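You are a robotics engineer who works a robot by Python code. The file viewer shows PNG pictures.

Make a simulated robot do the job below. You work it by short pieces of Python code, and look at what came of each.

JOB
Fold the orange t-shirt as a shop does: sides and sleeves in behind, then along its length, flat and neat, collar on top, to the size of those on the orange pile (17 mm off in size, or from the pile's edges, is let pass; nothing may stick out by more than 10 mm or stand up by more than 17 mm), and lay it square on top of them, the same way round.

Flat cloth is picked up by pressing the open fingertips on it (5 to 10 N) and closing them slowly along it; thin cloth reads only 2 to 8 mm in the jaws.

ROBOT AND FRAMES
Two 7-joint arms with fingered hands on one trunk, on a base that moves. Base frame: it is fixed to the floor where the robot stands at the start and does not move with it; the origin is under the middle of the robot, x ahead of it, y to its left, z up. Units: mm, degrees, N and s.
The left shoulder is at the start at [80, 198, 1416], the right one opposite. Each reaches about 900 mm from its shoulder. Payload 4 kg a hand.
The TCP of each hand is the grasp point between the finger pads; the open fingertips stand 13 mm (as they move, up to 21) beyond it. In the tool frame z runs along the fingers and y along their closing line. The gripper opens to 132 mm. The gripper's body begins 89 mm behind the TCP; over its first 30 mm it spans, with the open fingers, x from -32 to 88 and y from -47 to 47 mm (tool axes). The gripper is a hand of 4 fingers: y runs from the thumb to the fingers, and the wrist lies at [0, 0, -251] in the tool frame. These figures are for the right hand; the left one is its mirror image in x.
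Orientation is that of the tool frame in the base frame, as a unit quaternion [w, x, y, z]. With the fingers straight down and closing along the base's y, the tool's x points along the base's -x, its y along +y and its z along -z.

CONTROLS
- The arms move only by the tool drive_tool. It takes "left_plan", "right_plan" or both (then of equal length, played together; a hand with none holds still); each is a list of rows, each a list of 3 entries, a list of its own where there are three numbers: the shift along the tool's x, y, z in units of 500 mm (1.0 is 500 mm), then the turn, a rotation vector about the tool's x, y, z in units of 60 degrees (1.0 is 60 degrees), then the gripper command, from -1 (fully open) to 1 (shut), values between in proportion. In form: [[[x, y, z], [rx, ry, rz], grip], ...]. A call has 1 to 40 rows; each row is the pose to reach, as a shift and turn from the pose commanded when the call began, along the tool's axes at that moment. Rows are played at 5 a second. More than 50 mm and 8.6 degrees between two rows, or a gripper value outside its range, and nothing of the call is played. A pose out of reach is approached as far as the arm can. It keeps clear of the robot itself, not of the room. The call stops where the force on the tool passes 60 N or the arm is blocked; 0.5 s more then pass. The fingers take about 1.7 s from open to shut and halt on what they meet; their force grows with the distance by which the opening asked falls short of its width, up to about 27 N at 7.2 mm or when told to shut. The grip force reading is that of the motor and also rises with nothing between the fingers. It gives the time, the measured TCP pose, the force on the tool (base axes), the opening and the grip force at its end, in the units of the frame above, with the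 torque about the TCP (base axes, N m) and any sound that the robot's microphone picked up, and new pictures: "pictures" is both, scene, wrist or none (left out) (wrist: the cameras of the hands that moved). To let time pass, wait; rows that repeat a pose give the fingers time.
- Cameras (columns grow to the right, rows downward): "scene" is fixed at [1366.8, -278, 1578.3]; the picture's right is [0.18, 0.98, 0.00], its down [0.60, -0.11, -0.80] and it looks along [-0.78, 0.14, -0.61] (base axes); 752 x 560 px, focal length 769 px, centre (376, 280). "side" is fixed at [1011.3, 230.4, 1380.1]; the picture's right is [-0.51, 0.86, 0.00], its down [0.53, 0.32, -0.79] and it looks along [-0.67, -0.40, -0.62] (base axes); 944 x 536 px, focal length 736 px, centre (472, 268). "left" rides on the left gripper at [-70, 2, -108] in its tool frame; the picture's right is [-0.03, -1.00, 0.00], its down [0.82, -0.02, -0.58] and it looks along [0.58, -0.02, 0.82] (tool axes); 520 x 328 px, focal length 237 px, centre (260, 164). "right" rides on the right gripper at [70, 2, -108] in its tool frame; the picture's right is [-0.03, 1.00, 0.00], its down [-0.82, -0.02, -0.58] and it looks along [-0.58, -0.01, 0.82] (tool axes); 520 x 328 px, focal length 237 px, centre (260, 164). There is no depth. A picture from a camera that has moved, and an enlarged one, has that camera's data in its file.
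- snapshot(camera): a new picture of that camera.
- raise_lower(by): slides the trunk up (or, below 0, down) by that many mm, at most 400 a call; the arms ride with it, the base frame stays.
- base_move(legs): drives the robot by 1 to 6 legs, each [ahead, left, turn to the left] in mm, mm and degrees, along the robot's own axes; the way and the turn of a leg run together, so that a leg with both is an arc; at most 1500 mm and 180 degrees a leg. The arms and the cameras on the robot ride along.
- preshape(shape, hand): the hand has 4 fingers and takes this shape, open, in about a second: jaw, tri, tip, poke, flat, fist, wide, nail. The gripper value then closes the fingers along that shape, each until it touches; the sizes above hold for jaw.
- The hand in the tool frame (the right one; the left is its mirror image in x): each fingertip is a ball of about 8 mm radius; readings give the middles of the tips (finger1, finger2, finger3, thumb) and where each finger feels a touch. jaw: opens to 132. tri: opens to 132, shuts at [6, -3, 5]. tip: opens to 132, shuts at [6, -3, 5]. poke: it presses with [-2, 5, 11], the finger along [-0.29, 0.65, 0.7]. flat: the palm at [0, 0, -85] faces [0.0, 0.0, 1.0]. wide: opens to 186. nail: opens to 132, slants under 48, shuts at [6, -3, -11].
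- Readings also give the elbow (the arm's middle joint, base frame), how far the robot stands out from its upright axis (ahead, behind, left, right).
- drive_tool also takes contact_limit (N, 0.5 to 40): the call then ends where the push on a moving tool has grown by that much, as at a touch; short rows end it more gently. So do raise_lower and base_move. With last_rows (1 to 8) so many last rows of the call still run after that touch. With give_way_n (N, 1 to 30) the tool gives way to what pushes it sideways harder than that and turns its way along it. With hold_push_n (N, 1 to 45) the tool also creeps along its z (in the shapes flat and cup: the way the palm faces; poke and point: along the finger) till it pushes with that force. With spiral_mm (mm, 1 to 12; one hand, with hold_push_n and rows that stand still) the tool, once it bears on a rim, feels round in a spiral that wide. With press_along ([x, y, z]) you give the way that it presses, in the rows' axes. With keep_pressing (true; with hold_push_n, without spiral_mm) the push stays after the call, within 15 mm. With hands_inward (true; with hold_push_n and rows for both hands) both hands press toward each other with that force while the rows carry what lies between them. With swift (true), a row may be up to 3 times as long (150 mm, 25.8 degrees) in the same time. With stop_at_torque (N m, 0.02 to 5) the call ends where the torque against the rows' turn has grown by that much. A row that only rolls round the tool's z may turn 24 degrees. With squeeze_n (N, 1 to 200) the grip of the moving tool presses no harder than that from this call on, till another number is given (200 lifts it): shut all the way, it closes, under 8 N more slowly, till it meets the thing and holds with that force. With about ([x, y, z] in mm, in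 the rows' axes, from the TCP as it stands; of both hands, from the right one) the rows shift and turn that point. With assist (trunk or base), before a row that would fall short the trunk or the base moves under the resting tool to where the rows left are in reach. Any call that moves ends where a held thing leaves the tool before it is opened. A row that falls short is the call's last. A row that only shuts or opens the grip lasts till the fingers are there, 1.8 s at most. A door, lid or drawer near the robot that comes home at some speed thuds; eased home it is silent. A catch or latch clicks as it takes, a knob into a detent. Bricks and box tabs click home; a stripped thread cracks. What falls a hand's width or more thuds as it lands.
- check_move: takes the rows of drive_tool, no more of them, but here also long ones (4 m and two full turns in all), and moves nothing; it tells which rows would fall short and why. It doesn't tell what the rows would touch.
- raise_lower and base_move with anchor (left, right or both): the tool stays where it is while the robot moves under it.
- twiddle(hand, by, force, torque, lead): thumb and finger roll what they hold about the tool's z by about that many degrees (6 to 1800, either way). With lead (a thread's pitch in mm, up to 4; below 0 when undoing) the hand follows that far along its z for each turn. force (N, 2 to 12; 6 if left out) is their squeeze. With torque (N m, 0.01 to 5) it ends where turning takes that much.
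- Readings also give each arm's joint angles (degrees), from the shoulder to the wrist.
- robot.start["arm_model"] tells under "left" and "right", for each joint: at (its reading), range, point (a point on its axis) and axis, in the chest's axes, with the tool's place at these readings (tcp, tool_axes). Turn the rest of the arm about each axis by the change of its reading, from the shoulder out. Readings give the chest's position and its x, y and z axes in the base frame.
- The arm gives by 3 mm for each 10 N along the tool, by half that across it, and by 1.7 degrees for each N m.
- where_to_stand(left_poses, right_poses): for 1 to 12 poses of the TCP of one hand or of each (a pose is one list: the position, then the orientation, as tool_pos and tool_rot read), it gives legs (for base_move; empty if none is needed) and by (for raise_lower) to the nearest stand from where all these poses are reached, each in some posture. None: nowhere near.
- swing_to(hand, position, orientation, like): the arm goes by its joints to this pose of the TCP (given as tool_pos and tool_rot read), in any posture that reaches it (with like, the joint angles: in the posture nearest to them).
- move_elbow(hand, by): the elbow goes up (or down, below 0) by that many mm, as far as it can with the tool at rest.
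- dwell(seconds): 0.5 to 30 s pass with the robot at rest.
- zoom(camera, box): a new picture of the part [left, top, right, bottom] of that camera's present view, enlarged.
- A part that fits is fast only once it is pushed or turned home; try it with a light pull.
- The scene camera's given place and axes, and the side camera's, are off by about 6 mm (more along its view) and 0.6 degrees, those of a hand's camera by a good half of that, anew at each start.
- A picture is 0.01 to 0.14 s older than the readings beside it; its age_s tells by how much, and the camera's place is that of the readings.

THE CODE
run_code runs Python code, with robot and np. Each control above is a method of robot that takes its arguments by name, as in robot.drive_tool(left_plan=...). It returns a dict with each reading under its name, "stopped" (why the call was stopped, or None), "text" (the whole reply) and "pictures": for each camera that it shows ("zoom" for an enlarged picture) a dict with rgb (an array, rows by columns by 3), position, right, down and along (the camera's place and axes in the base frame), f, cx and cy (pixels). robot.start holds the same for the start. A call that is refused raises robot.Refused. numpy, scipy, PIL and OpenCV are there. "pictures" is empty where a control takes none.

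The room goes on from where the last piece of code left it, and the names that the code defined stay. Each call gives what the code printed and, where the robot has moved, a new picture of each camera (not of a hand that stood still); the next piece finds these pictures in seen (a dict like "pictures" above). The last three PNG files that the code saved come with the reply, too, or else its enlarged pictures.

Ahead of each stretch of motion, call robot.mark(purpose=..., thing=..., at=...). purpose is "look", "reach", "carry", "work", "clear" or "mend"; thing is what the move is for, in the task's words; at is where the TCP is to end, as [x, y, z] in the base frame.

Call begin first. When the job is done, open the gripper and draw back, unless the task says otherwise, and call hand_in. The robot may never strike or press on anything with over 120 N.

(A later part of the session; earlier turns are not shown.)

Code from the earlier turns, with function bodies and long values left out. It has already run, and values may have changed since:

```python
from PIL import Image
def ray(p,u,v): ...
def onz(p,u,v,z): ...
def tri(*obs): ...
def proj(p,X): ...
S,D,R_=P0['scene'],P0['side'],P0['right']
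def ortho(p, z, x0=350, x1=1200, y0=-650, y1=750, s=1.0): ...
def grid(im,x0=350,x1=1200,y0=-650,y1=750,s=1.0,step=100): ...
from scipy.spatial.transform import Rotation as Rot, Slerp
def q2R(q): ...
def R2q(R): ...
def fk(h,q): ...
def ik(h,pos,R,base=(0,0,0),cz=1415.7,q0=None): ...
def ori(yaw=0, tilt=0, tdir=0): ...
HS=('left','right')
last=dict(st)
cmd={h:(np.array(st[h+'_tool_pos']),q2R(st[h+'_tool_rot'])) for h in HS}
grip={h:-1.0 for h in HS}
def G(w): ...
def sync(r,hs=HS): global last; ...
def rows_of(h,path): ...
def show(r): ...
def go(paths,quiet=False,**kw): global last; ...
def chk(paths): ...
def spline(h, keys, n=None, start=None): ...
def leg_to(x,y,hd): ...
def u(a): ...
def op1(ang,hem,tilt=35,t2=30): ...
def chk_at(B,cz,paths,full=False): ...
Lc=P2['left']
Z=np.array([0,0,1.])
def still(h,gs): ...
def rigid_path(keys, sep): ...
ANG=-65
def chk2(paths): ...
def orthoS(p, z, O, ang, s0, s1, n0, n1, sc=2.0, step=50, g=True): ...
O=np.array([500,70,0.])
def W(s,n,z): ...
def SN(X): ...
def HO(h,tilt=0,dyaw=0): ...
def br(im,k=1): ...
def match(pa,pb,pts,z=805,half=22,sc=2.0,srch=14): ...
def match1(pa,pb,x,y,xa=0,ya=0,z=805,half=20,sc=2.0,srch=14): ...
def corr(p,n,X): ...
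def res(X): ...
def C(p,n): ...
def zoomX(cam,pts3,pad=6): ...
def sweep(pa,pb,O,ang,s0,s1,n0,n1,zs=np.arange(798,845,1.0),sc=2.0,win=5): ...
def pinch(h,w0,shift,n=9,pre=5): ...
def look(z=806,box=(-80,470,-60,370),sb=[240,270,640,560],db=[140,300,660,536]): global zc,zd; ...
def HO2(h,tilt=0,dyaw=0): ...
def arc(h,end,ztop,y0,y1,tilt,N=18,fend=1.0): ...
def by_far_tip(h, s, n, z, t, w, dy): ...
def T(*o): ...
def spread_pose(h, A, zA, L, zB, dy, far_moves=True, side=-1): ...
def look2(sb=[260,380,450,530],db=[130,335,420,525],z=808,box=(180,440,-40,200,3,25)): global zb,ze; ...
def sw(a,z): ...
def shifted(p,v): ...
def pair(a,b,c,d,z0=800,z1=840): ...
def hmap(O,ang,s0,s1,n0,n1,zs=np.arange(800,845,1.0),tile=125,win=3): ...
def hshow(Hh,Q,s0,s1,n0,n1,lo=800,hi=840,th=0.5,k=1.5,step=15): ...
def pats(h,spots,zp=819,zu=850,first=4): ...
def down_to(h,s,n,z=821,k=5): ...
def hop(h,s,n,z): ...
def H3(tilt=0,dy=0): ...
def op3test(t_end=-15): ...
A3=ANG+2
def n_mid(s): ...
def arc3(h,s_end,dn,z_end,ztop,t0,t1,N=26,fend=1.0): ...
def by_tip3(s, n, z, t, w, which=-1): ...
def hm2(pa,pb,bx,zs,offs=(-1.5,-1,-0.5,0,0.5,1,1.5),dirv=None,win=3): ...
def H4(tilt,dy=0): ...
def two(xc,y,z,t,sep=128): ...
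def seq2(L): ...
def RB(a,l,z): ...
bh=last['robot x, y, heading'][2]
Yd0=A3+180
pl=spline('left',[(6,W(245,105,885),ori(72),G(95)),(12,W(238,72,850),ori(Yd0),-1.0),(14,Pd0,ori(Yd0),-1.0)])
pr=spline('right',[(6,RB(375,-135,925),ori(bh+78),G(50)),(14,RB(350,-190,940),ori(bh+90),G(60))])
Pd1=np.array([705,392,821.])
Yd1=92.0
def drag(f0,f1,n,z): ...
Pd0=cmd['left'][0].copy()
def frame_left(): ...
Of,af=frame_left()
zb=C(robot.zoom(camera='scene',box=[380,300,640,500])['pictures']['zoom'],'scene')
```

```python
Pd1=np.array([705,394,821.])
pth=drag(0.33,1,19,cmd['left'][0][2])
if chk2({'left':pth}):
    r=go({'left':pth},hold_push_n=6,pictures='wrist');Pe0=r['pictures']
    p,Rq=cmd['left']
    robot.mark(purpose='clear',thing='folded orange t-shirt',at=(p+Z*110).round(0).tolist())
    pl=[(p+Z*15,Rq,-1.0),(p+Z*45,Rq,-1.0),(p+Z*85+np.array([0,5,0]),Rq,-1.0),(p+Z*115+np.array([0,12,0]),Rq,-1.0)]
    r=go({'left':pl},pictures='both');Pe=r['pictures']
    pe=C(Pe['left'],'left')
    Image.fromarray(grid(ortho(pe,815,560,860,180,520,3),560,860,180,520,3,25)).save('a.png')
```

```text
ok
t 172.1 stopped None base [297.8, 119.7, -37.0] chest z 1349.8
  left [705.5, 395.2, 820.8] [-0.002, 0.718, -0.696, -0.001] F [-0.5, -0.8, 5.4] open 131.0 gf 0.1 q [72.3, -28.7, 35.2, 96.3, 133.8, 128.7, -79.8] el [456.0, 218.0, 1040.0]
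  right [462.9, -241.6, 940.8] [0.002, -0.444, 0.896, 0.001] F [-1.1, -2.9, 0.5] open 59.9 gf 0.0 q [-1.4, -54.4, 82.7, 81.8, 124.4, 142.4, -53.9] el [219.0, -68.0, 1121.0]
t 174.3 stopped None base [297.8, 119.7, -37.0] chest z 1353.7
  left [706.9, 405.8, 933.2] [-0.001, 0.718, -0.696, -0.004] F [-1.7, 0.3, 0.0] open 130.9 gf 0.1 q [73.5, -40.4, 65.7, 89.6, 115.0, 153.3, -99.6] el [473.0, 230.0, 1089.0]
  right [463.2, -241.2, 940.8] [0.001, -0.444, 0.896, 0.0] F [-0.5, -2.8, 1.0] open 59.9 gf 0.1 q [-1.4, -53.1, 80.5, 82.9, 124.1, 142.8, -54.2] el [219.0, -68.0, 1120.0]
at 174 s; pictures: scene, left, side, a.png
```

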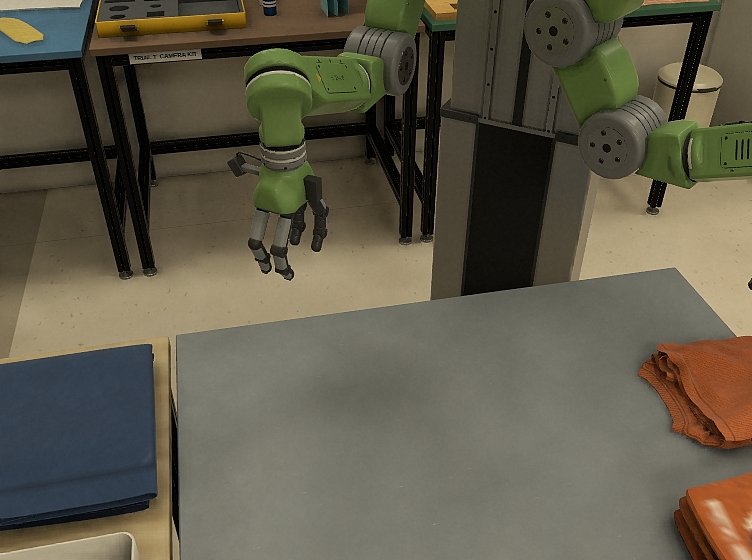

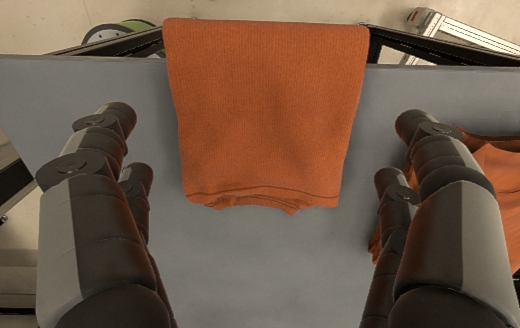

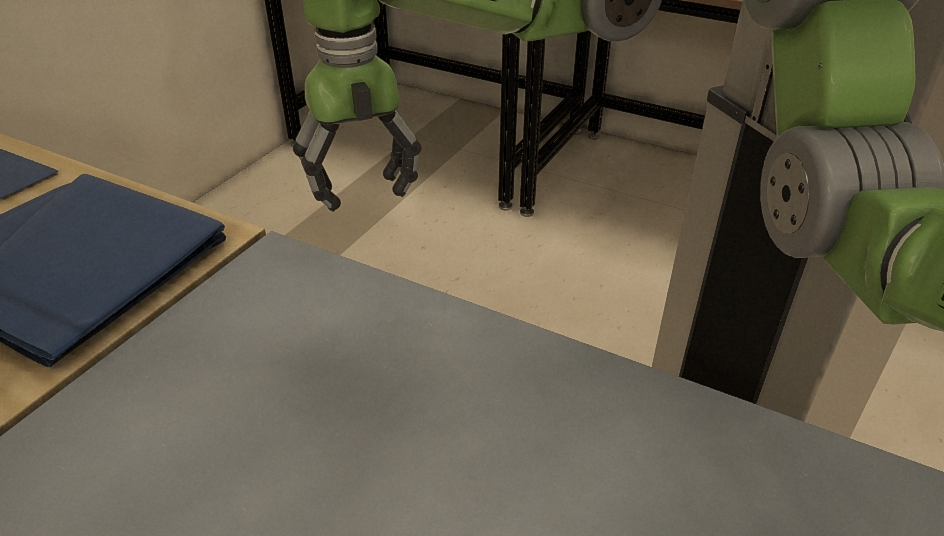

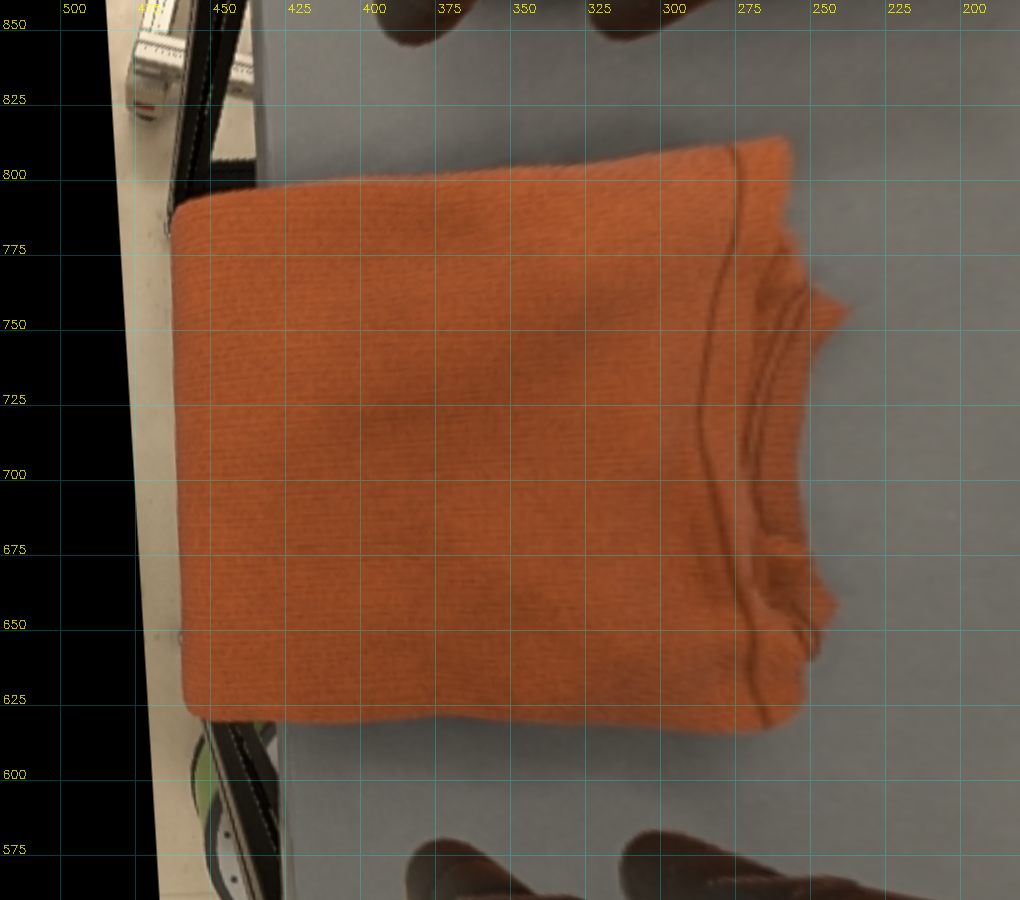

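```python
print('frame',[onz(pe,u_,v,z).round(0).tolist() for u_,v in ((410,15),(425,10),(519,45)) for z in (0,120)])
print('frame earlier',[onz(C(Lc,'left'),u_,v,0).round(0).tolist() for u_,v in ((200,228),(178,273))])
for by,cz in ((930,1353),(930,1320),(900,1320),(930,1290)):
    for t in (55,):
        r=chk_at((707,by,-88),cz,seq2([(707,540,900,20),(707,520,840,t),(707,480,800,t),(707,440,812,t),(707,440,845,t),(707,400,930,40),(707,350,1040,30)]))
```

```text
frame [[1255.0, 462.0, 0.0], [1191.0, 464.0, 120.0], [1303.0, 481.0, 0.0], [1234.0, 480.0, 120.0], [1724.0, 390.0, 0.0], [1606.0, 400.0, 120.0]]
frame earlier [[2172.0, 198.0, 0.0], [2813.0, 103.0, 0.0]]
(707, 930, -88) 1353 {'left hand would fall short': "row 1, 2, 3, 4, 5, 6 (row 1: the arm would meet the robot's body; short by 342.0 mm and 30.0 degrees; another posture of the arm reaches the last pose; with assist the robot looks for a place from which the rows are in reach)"}
(707, 930, -88) 1320 {'left hand would fall short': "row 1 (row 1: the arm would meet the robot's body; short by 352.0 mm and 32.0 degrees; another posture of the arm reaches the last pose; with assist the robot looks for a place from which the rows are in reach)"}
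(707, 900, -88) 1320 {'left hand would fall short': "row 1, 2, 3, 4, 5, 6 (row 1: the arm would meet the robot's body; short by 353.0 mm and 33.0 degrees; another posture of the arm reaches the last pose; with assist the robot looks for a place from which the rows are in reach)"}
(707, 930, -88) 1290 {'left hand would fall short': "row 1, 2, 3, 4, 5, 6 (row 1: the arm would meet the robot's body; short by 354.0 mm and 32.0 degrees; another posture of the arm reaches the last pose; with assist the robot looks for a place from which the rows are in reach)"}
at 174 s; pictures: scene, side
```

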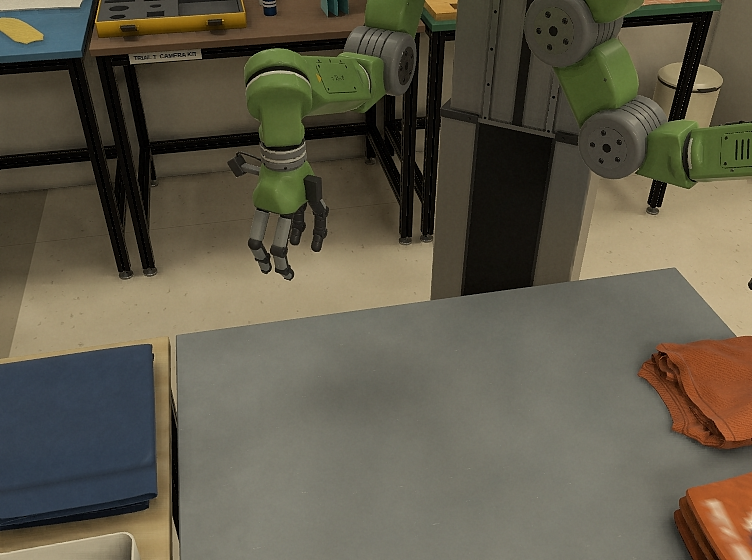

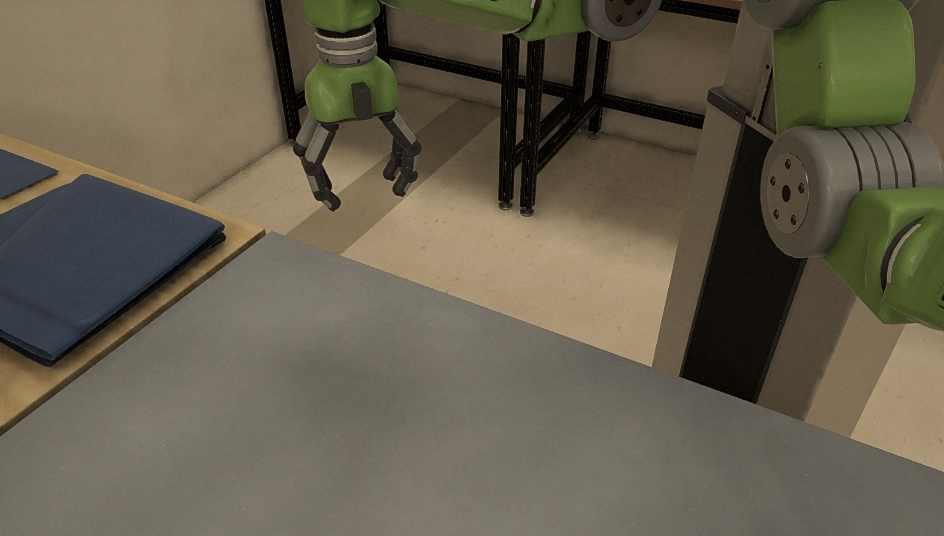

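```python
bh=last['robot x, y, heading'][2]
def HR(t): return ori(bh+90,t,bh+180)
pl=spline('left',[(5,RB(300,400,945),ori(bh+110,8,bh+200),G(100)),(11,RB(380,150,945),HR(22),G(64))])
pr=spline('right',[(11,RB(380,-150,945),HR(22),G(64))])
robot.mark(purpose='reach',thing='folded orange t-shirt, overhanging fold edge',at=[707,440,815])
if chk2({'left':pl,'right':pr}):
    r=go({'left':pl,'right':pr},pictures='none')
    for by,cz in ((930,1353),(930,1310)):
        r=chk_at((707,by,-88),cz,seq2([(707,540,900,30),(707,520,840,55),(707,480,800,55),(707,440,812,55),(707,440,845,55),(707,400,930,40),(707,350,1040,30)]))
    way=[(55,300,-37),(110,690,-55),(390,915,-77),(707,930,-88)]
    legs=[];cur=last['robot x, y, heading']
    for x,y,hd in way:
        th=np.radians(hd-cur[2]);d=Rot.from_euler('z',-(np.radians(cur[2])+th/2)).apply([x-cur[0],y-cur[1],0])[:2]/np.sinc(th/2/np.pi)
        legs.append([float(d[0]),float(d[1]),float(hd-cur[2])]);cur=(x,y,hd)
    print(np.round(legs))
    r=robot.base_move(legs=legs);sync(r);show(r)
```

```text
STEP TOO LARGE left 54.09764871413813 4.077115827179905
ok
Traceback (most recent call last):
  File "code74", line 8, in <module>
    r=go({'left':pl,'right':pr},pictures='none')
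  File "code6", line 20, in go
    r=robot.drive_tool(**{h+'_plan':rows_of(h,p) for h,p in paths.items()},**kw)
Refused: row 11 steps farther than a row can; nothing moved
at 174 s; pictures: scene, side
```

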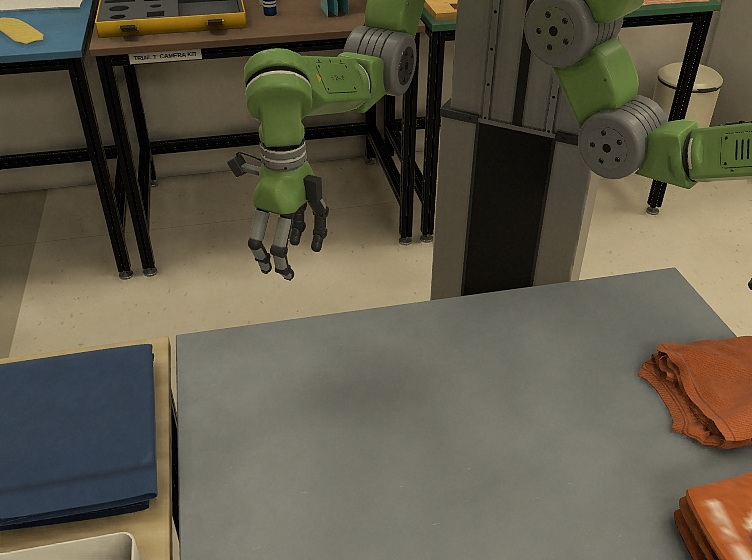

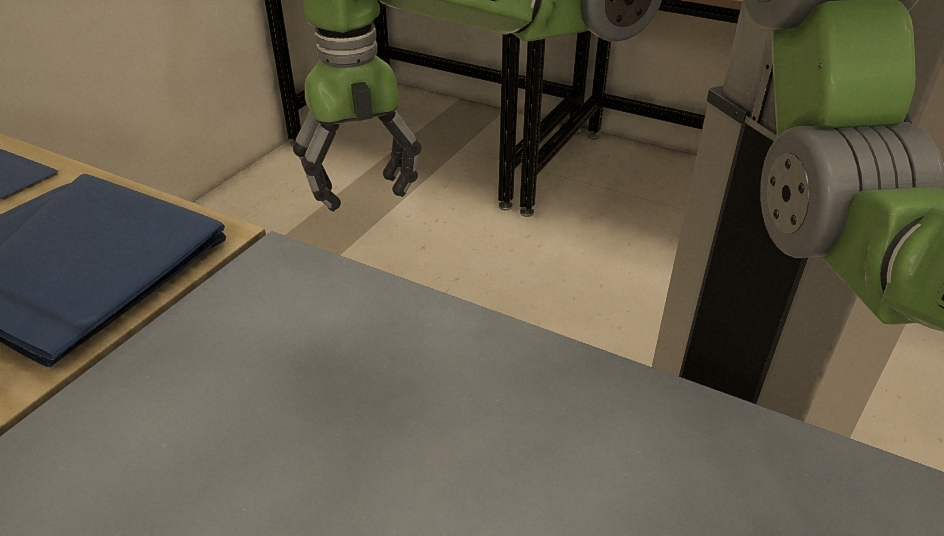

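```python
pl=spline('left',[(5,RB(300,400,945),ori(bh+110,8,bh+200),G(100)),(13,RB(380,150,945),HR(22),G(64))])
pr=spline('right',[(13,RB(380,-150,945),HR(22),G(64))])
if chk2({'left':pl,'right':pr}):
    r=go({'left':pl,'right':pr},pictures='none')
    for by,cz in ((930,1353),(930,1310)):
        r=chk_at((707,by,-88),cz,seq2([(707,540,900,30),(707,520,840,55),(707,480,800,55),(707,440,812,55),(707,440,845,55),(707,400,930,40),(707,350,1040,30)]))
    way=[(55,300,-37),(110,690,-55),(390,915,-77),(707,930,-88)]
    legs=[];cur=last['robot x, y, heading']
    for x,y,hd in way:
        th=np.radians(hd-cur[2]);d=Rot.from_euler('z',-(np.radians(cur[2])+th/2)).apply([x-cur[0],y-cur[1],0])[:2]/np.sinc(th/2/np.pi)
        legs.append([float(d[0]),float(d[1]),float(hd-cur[2])]);cur=(x,y,hd)
    print(np.round(legs))
    r=robot.base_move(legs=legs);sync(r);show(r)
```

```text
ok
t 177.9 stopped None base [297.8, 119.7, -37.0] chest z 1347.8
  left [693.6, 9.9, 942.4] [0.084, -0.44, 0.878, -0.171] F [0.0, 1.1, 0.3] open 64.1 gf 0.1 q [-12.5, -37.3, 39.0, 119.7, 132.0, 124.3, -32.5] el [437.0, 278.9, 1048.0]
  right [511.2, -228.2, 944.7] [0.084, -0.437, 0.88, -0.169] F [-0.7, -2.2, -0.3] open 63.4 gf 0.0 q [-12.7, -52.7, 60.1, 107.2, 137.5, 114.2, -25.9] el [170.0, -52.0, 1084.0]
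(707, 930, -88) 1353 ok
(707, 930, -88) 1310 ok
[[-302.   -2.    0.]
 [-243.  312.  -18.]
 [ -92.  349.  -22.]
 [  27.  317.  -11.]]
t 186.2 stopped None base [703.6, 938.8, -87.6] chest z 1347.8
  left [865.1, 554.5, 943.0] [0.003, -0.019, 0.982, -0.19] F [0.8, 1.6, 1.3] open 64.1 gf 0.1 q [-12.5, -37.3, 39.1, 119.6, 131.9, 124.4, -32.5] el [914.0, 923.0, 1048.0]
  right [564.6, 546.3, 944.9] [0.004, -0.016, 0.982, -0.189] F [-1.7, -1.0, -0.4] open 63.4 gf 0.1 q [-12.5, -52.8, 60.2, 107.2, 137.6, 114.2, -26.1] el [489.0, 923.0, 1085.0]
at 186 s; pictures: scene, right, left, side
```

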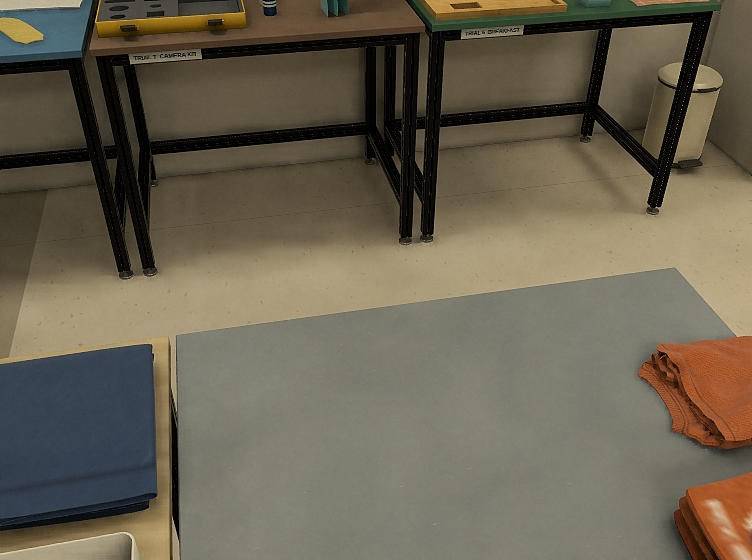

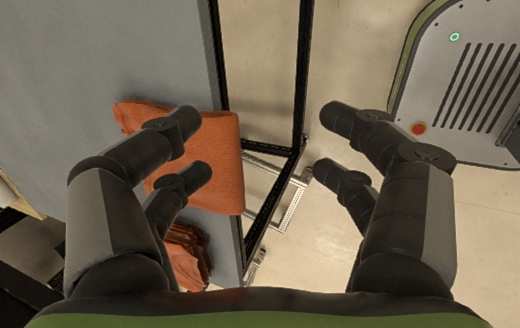

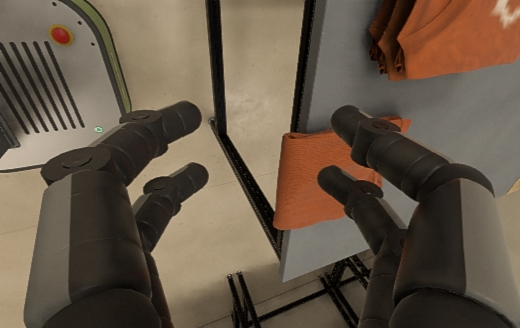

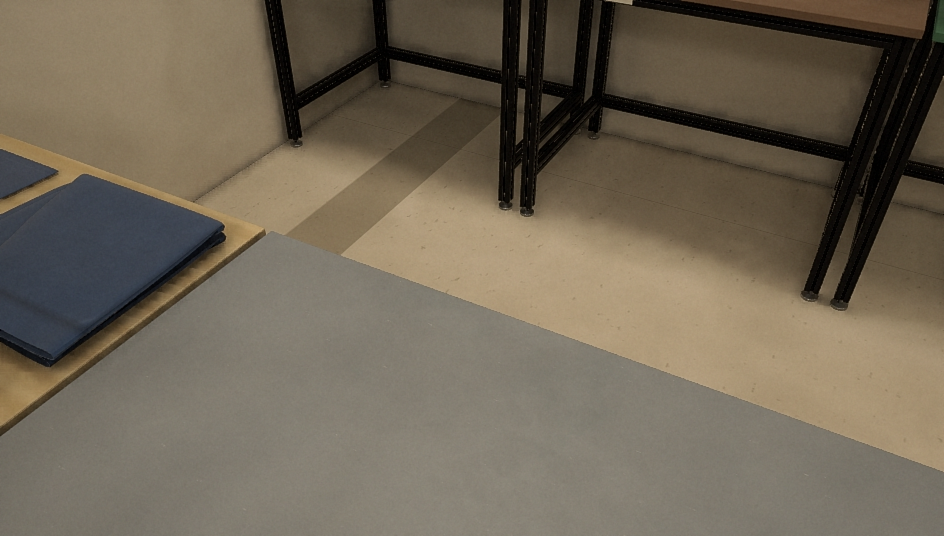

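```python
P13=dict(seen)
zl=C(robot.zoom(camera='left',box=[250,115,350,245])['pictures']['zoom'],'left')
zr=C(robot.zoom(camera='right',box=[170,95,270,230])['pictures']['zoom'],'right')
zpl=C(robot.zoom(camera='left',box=[350,0,520,100])['pictures']['zoom'],'left')
Image.fromarray(np.hstack([br(zl['rgb'],2)[:,200:840],br(zr['rgb'],2)[:,200:840]])).save('a.png')
Image.fromarray(br(zpl['rgb'],2)).save('b.png')
Image.fromarray(np.hstack([grid(ortho(C(P13[h],h),812,560,1000,220,500,2),560,1000,220,500,2,25) for h in HS])).save('c.png')
```

```text
at 186 s; pictures: a.png, b.png, c.png
```

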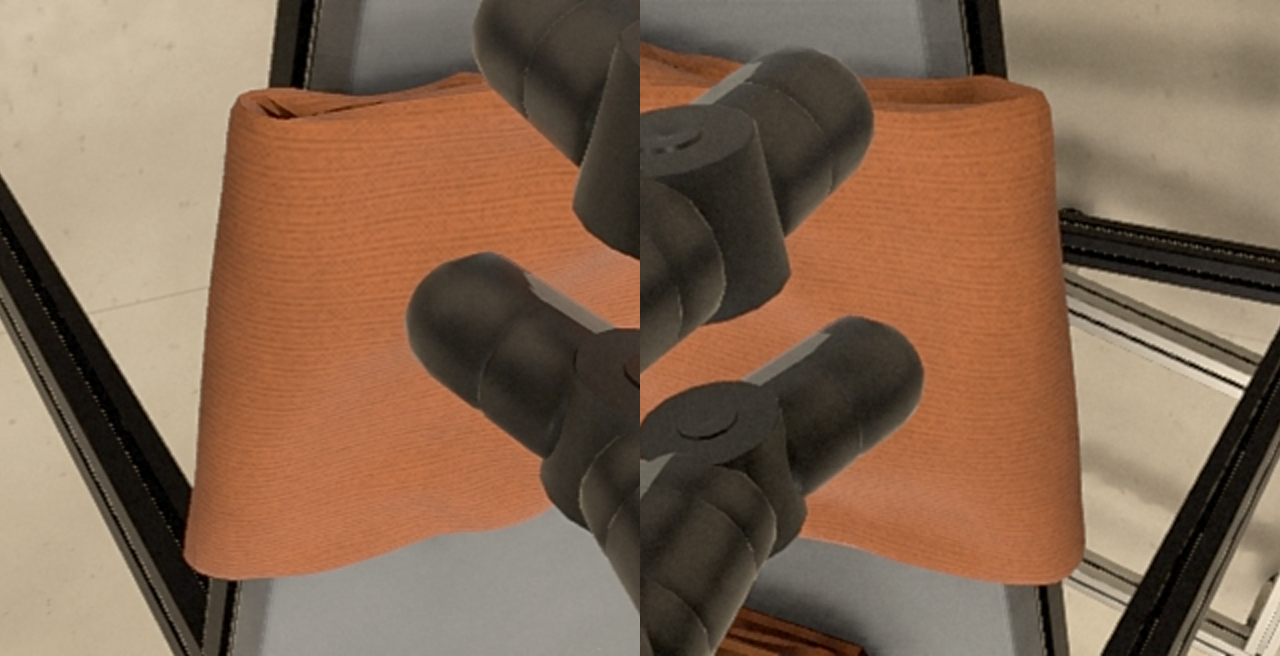

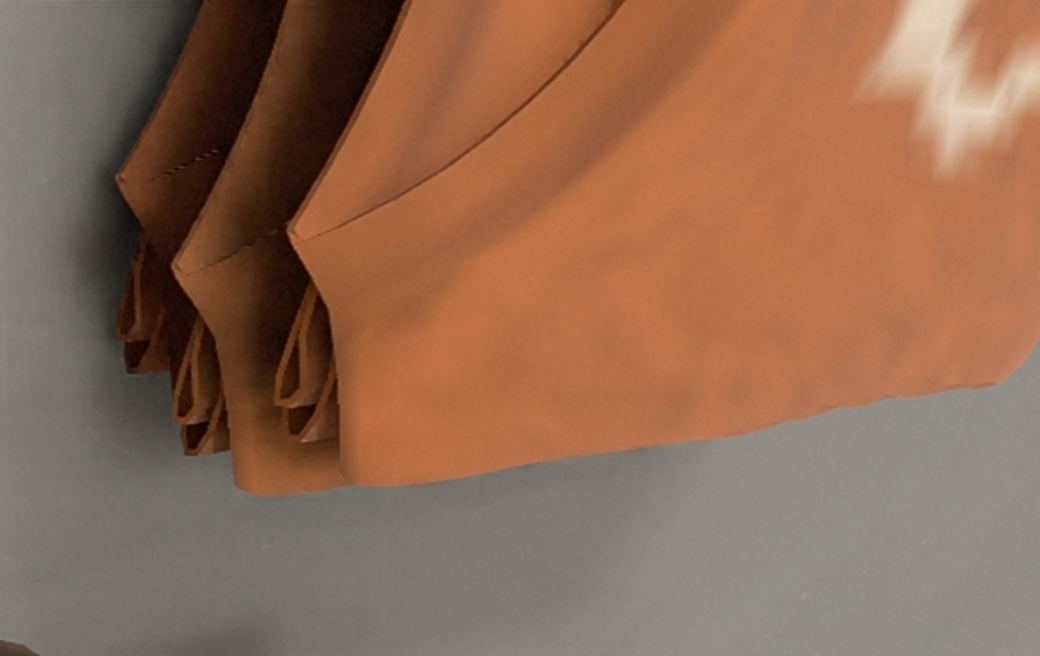

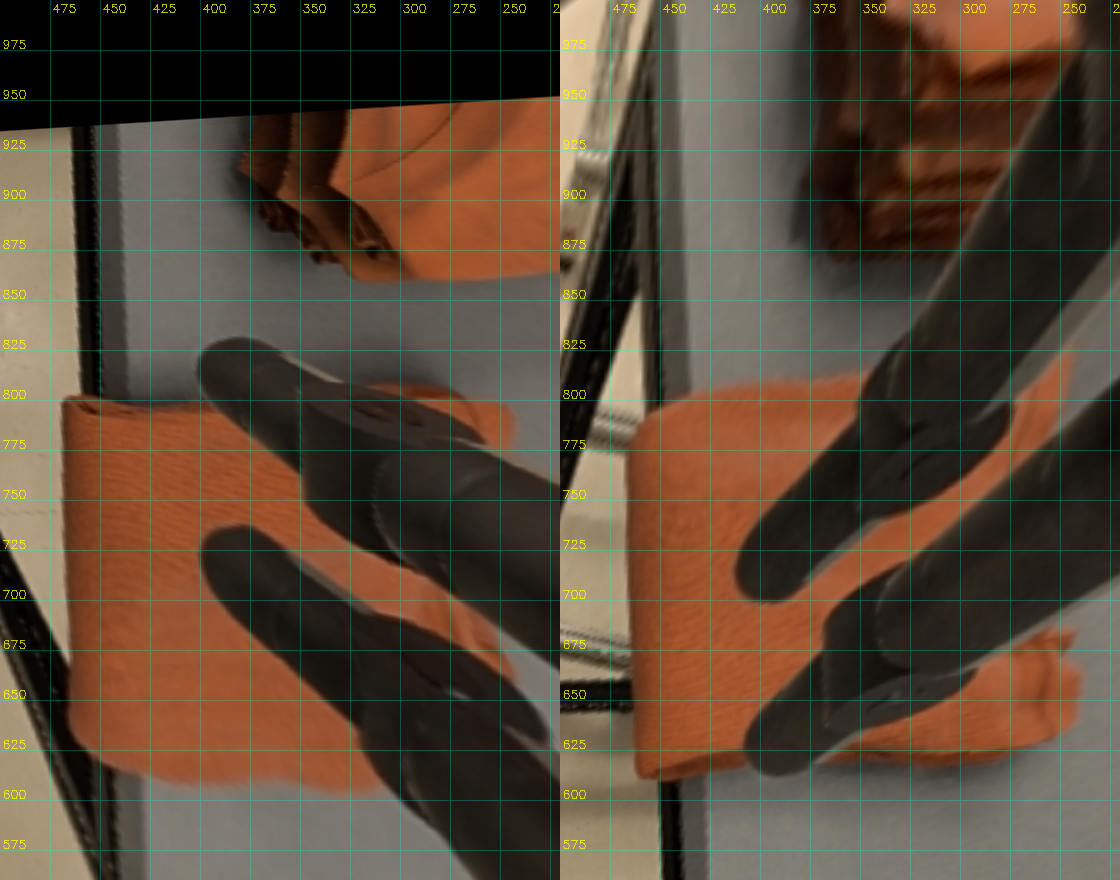

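```python
YA=1.5
def H4(t,ya=None):
    ya=YA if ya is None else ya
    return ori(ya,t,90+ya)
def by_low(h,xc,y,z,t,w,sep=118):
    # pose with the robot-side (lower) fingertips at y,z
    d=u(YA+90);c,sn=np.cos(np.radians(t)),np.sin(np.radians(t))
    tip=np.array([xc,y,z])+u(YA)*(sep/2 if h=='left' else -sep/2)
    return (tip+(w/2+8)*(-c*d+sn*Z)-5*(-sn*d-c*Z),H4(t),G(w))
XC=706.5
paths={h:spline(h,[(5,*by_low(h,XC,530,825,45,70,sep=170)),(9,*by_low(h,XC,487,781,59,70)),(11,*by_low(h,XC,463,777,60,70)),(13,*by_low(h,XC,444,778,60,70))]) for h in HS}
rest={h:[by_low(h,XC,y,z,60,w) for y,z,w in ((443,790,62),(441,802,54),(438,812,46),(436,818,40),(436,818,4))] for h in HS}
if chk2({h:paths[h]+rest[h] for h in HS}):
    robot.mark(purpose='reach',thing='folded orange t-shirt, overhanging fold edge',at=paths['right'][-1][0].round(0).tolist())
    r=go(paths,pictures='both');P14=r['pictures']
```

```text
ok
t 189.3 stopped None base [703.8, 938.9, -87.6] chest z 1347.8
  left [768.6, 428.4, 817.6] [0.005, -0.014, 0.866, -0.5] F [0.6, 1.2, 2.6] open 69.1 gf 0.0 q [-35.2, -15.4, 4.8, 94.0, 118.1, 46.6, 49.4] el [926.0, 897.0, 1014.0]
  right [650.2, 425.0, 818.0] [0.004, -0.012, 0.867, -0.498] F [-2.0, -0.2, -0.8] open 68.9 gf 0.1 q [-31.4, -25.1, 20.4, 86.3, 119.0, 43.4, 49.3] el [482.0, 890.0, 1026.0]
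at 189 s; pictures: scene, right, left, side
```

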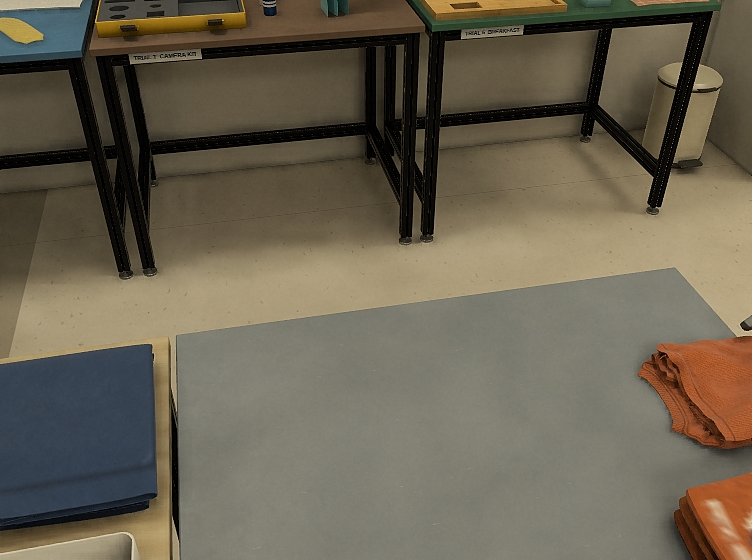

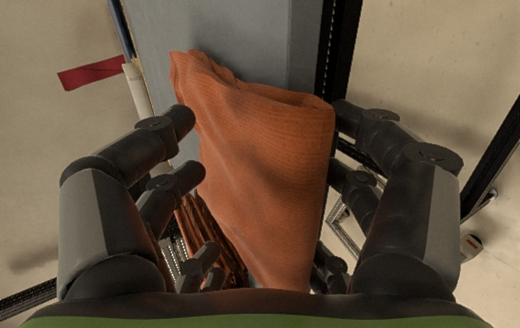

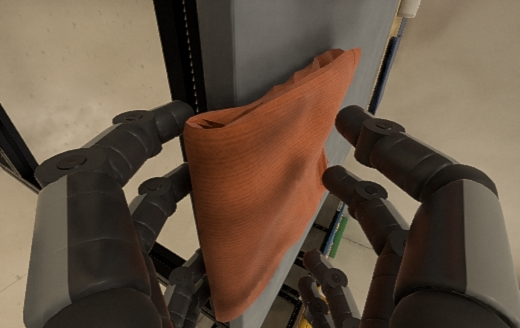

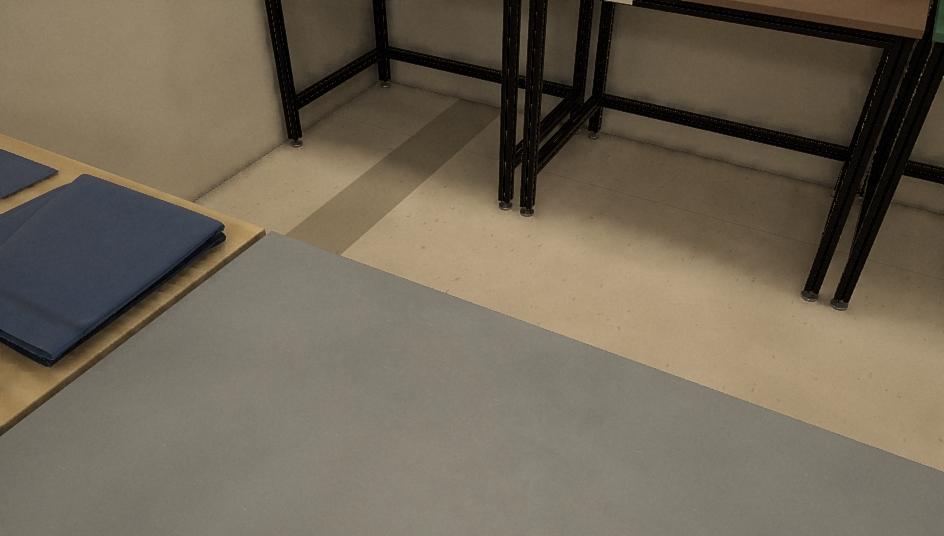

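```python
print(cmd, grip)
print(rest)
ps={c:robot.snapshot(camera=c)['pictures'][c] for c in ('left','right','side','scene')}
Image.fromarray(np.hstack([ps['left']['rgb'],ps['right']['rgb']])).save('w.png')
Image.fromarray(ps['side']['rgb']).save('s.png')
Image.fromarray(ps['scene']['rgb']).save('sc.png')
```

```text
{'left': (array([765.92923705, 428.38045066, 817.73909236]), Rotation.from_matrix(array([[-9.99657325e-01, -1.30884742e-02,  2.26699022e-02],
                            [-2.61769483e-02,  4.99828662e-01, -8.65728639e-01],
                            [ 1.17961196e-16, -8.66025404e-01, -5.00000000e-01]]))), 'right': (array([647.9696727 , 425.29157076, 817.73909236]), Rotation.from_matrix(array([[-9.99657325e-01, -1.30884742e-02,  2.26699022e-02],
                            [-2.61769483e-02,  4.99828662e-01, -8.65728639e-01],
                            [ 1.17961196e-16, -8.66025404e-01, -5.00000000e-01]])))} {'left': np.float64(-0.06060606060606055), 'right': np.float64(-0.06060606060606055)}
{'left': [(array([765.87688315, 429.37976531, 826.27499075]), Rotation.from_matrix(array([[-9.99657325e-01, -1.30884742e-02,  2.26699022e-02],
                            [-2.61769483e-02,  4.99828662e-01, -8.65728639e-01],
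                            [ 1.17961196e-16, -8.66025404e-01, -5.00000000e-01]])), 0.06060606060606055), (array([765.82452926, 429.37907996, 834.81088913]), Rotation.from_matrix(array([[-9.99657325e-01, -1.30884742e-02,  2.26699022e-02],
                            [-2.61769483e-02,  4.99828662e-01, -8.65728639e-01],
                            [ 1.17961196e-16, -8.66025404e-01, -5.00000000e-01]])), 0.18181818181818177), (array([765.77217536, 428.37839461, 841.34678752]), Rotation.from_matrix(array([[-9.99657325e-01, -1.30884742e-02,  2.26699022e-02],
                            [-2.61769483e-02,  4.99828662e-01, -8.65728639e-01],
                            [ 1.17961196e-16, -8.66025404e-01, -5.00000000e-01]])), 0.303030303030303), (array([765.73290994, 427.87788059, 844.74871131]), Rotation.from_matrix(array([[-9.99657325e-01, -1.30884742e-02,  2.26699022e-02],
                            [-2.61769483e-02,  4.99828662e-01, -8.65728639e-01],
                            [ 1.17961196e-16, -8.66025404e-01, -5.00000000e-01]])), 0.3939393939393939), (array([765.4973174 , 436.87479652, 829.16025404]), Rotation.from_matrix(array([[-9.99657325e-01, -1.30884742e-02,  2.26699022e-02],
                            [-2.61769483e-02,  4.99828662e-01, -8.65728639e-01],
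                            [ 1.17961196e-16, -8.66025404e-01, -5.00000000e-01]])), 0.9393939393939394)], 'right': [(array([647.91731881, 426.29088541, 826.27499075]), Rotation.from_matrix(array([[-9.99657325e-01, -1.30884742e-02,  2.26699022e-02],
                            [-2.61769483e-02,  4.99828662e-01, -8.65728639e-01],
                            [ 1.17961196e-16, -8.66025404e-01, -5.00000000e-01]])), 0.06060606060606055), (array([647.86496491, 426.29020006, 834.81088913]), Rotation.from_matrix(array([[-9.99657325e-01, -1.30884742e-02,  2.26699022e-02],
                            [-2.61769483e-02,  4.99828662e-01, -8.65728639e-01],
                            [ 1.17961196e-16, -8.66025404e-01, -5.00000000e-01]])), 0.18181818181818177), (array([647.81261101, 425.28951471, 841.34678752]), Rotation.from_matrix(array([[-9.99657325e-01, -1.30884742e-02,  2.26699022e-02],
                            [-2.61769483e-02,  4.99828662e-01, -8.65728639e-01],
                            [ 1.17961196e-16, -8.66025404e-01, -5.00000000e-01]])), 0.303030303030303), (array([647.77334559, 424.78900069, 844.74871131]), Rotation.from_matrix(array([[-9.99657325e-01, -1.30884742e-02,  2.26699022e-02],
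                            [-2.61769483e-02,  4.99828662e-01, -8.65728639e-01],
                            [ 1.17961196e-16, -8.66025404e-01, -5.00000000e-01]])), 0.3939393939393939), (array([647.53775306, 433.78591662, 829.16025404]), Rotation.from_matrix(array([[-9.99657325e-01, -1.30884742e-02,  2.26699022e-02],
                            [-2.61769483e-02,  4.99828662e-01, -8.65728639e-01],
                            [ 1.17961196e-16, -8.66025404e-01, -5.00000000e-01]])), 0.9393939393939394)]}
at 189 s; pictures: w.png, s.png, sc.png
```

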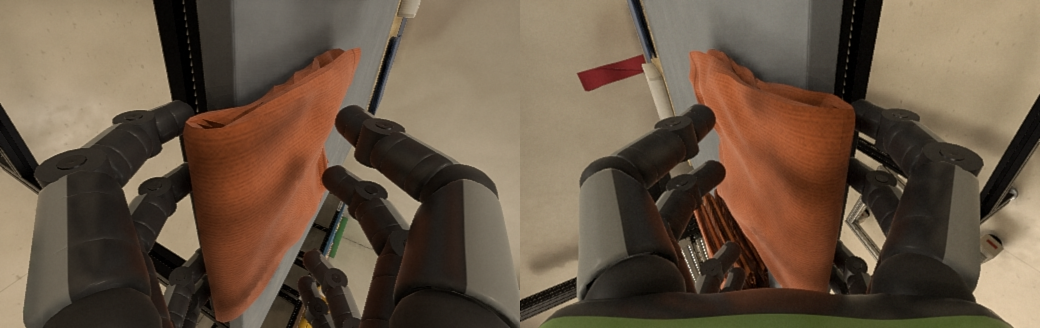

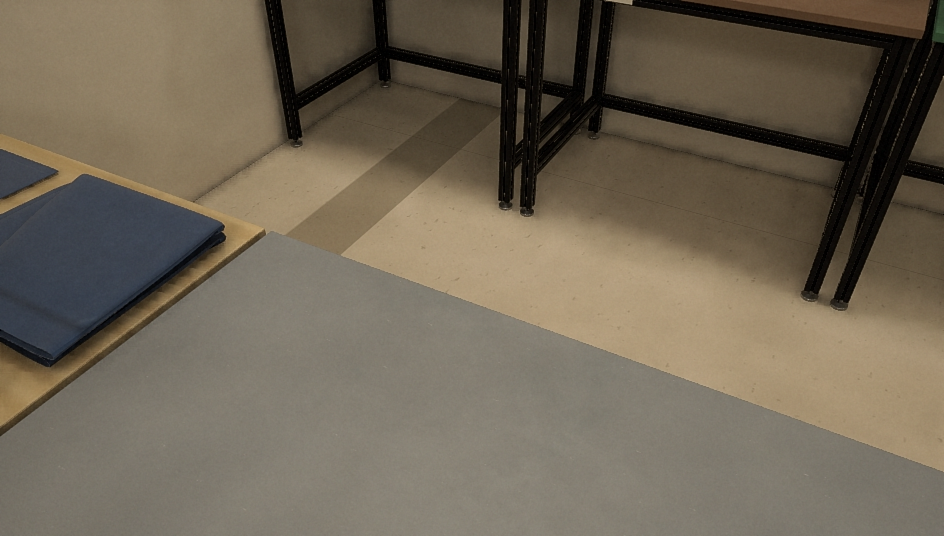

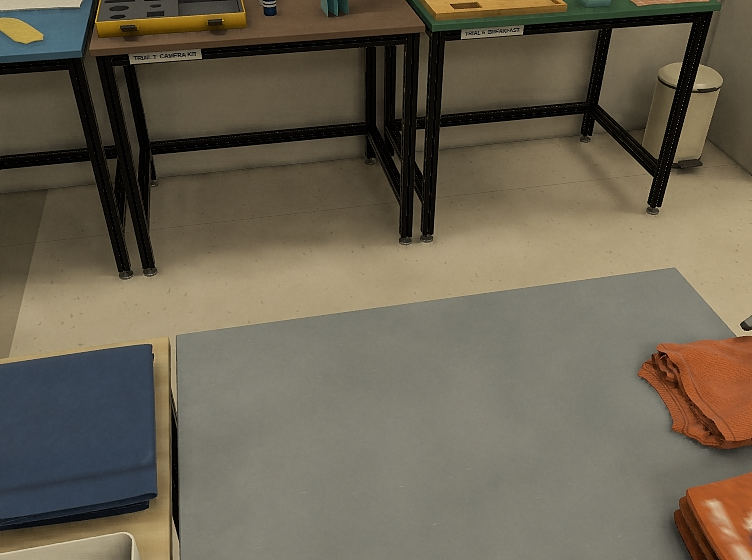

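```python
paths={}
for h in HS:
    p=[by_low(h,XC,y,z,60,w) for (y,z,w) in ((443,790,62),(441,802,54),(438,812,46),(436,818,40),(435,819,32),(435,819,24))]
    e=by_low(h,XC,435,819,60,18)
    p+=[(e[0],e[1],G(12)),(e[0],e[1],1.0),(e[0],e[1],1.0)]
    paths[h]=p
print([np.round(p[0],1) for p in paths['left']])
robot.mark(purpose='reach',thing='folded orange t-shirt',at=[float(v) for v in paths['left'][-1][0]])
r=go(paths)
print(r['text'])
```

```text
[array([765.9, 429.4, 826.3]), array([765.8, 429.4, 834.8]), array([765.8, 428.4, 841.3]), array([765.7, 427.9, 844.7]), array([765.7, 428.9, 842.3]), array([765.6, 430.9, 838.8]), array([765.6, 432.4, 836.2]), array([765.6, 432.4, 836.2]), array([765.6, 432.4, 836.2])]
t 192.2 stopped None base [703.8, 938.9, -87.6] chest z 1347.8
  left [768.0, 431.5, 835.9] [0.005, -0.014, 0.866, -0.5] F [-0.7, 1.5, 1.5] open 13.1 gf 26.8 q [-35.7, -17.4, 6.8, 97.3, 119.5, 49.5, 45.5] el [929.0, 902.0, 1016.0]
  right [649.4, 429.1, 836.3] [0.004, -0.012, 0.867, -0.498] F [-1.7, -0.2, -1.3] open 0.0 gf 24.5 q [-31.8, -27.7, 22.7, 89.4, 120.8, 46.0, 45.5] el [477.0, 896.0, 1029.0]
time: 192.2
left_tool_pos: [768.0, 431.5, 835.9]
left_tool_rot: [0.005, -0.014, 0.866, -0.5]
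left_force: [-0.7, 1.5, 1.5]
left_mean force: [-0.46, 1.19, 1.64]
left_moment: [-0.05, -0.06, -0.15]
left_opening: 13.1
left_gripper_force: 26.8
left_shape: jaw
left_fingertips: [[-18.5, 7.6, 2.0], [17.7, 8.2, 3.0], [17.8, -10.1, 2.7], [-17.8, -10.2, 3.3]]
left_joint angles: [-35.7, -17.4, 6.8, 97.3, 119.5, 49.5, 45.5]
left_elbow: [929.0, 902.0, 1016.0]
right_tool_pos: [649.4, 429.1, 836.3]
right_tool_rot: [0.004, -0.012, 0.867, -0.498]
right_force: [-1.7, -0.2, -1.3]
right_mean force: [-1.67, -0.4, -0.92]
right_moment: [-0.13, -0.26, 0.19]
right_opening: 0.0
right_gripper_force: 24.5
right_shape: jaw
right_fingertips: [[18.5, 12.3, 7.6], [-18.4, 11.3, 8.6], [-18.8, -11.8, 7.6], [17.8, -9.6, 6.7]]
right_joint angles: [-31.8, -27.7, 22.7, 89.4, 120.8, 46.0, 45.5]
right_elbow: [477.0, 896.0, 1029.0]
left joints allow a turn about the tool's z of: [220.0, -120.0]
right joints allow a turn about the tool's z of: [130.0, -260.0]
trunk travel left (down, up): [-757.0, 83.0]
robot x, y, heading: [703.8, 938.9, -87.6]
stands out: [530.0, 280.0, 300.0, 320.0]
chest position: [703.2, 935.0, 1347.8]
chest axes: [[0.038, -0.9993, -0.0008], [0.9993, 0.038, 0.0001], [-0.0001, -0.0008, 1.0]]
stops so far: 1
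at 192 s; pictures: scene, right, left, side
```

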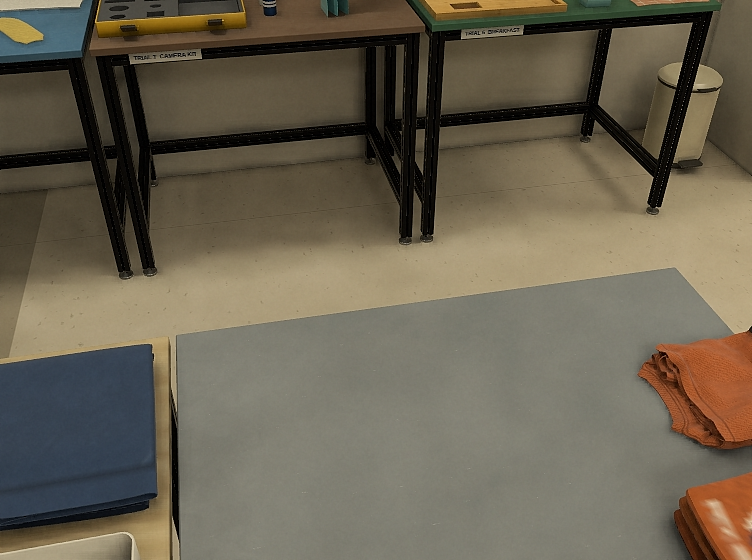

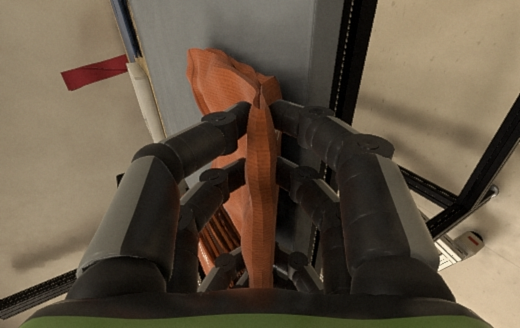

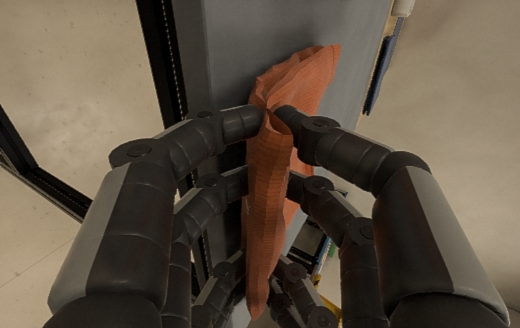

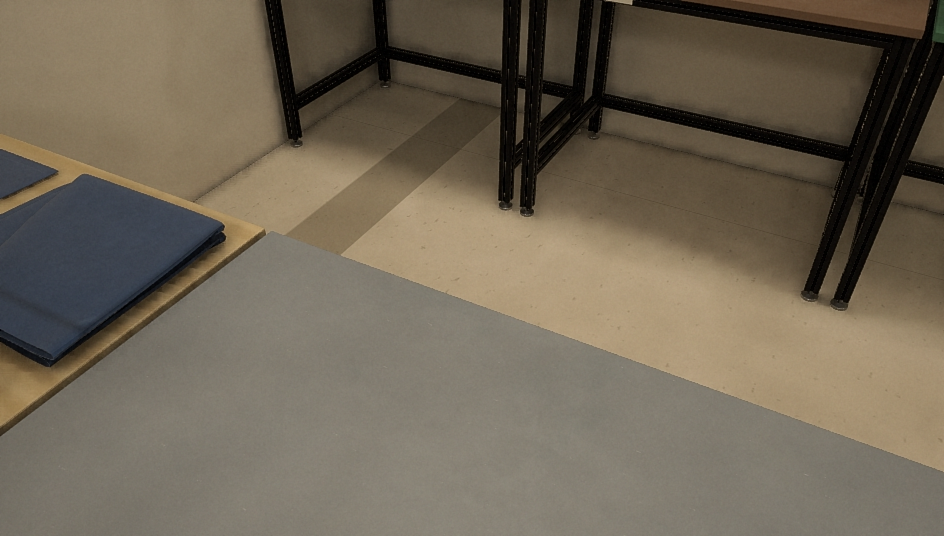

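```python
zl=robot.zoom(camera='left',box=[170,30,370,230])['pictures']['zoom']
zr=robot.zoom(camera='right',box=[160,30,360,230])['pictures']['zoom']
print(zl['rgb'].shape,zl['f'],zl['cx'],zl['cy'])
Image.fromarray(np.hstack([br(zl['rgb'],1.4),br(zr['rgb'],1.4)]) if isinstance(br(zl['rgb'],1.4),np.ndarray) else np.hstack([np.array(br(zl['rgb'],1.4)),np.array(br(zr['rgb'],1.4))])).save('w.png')
```

```text
(328, 520, 3) 389.4 243.6 219.8
at 193 s; pictures: w.png
```

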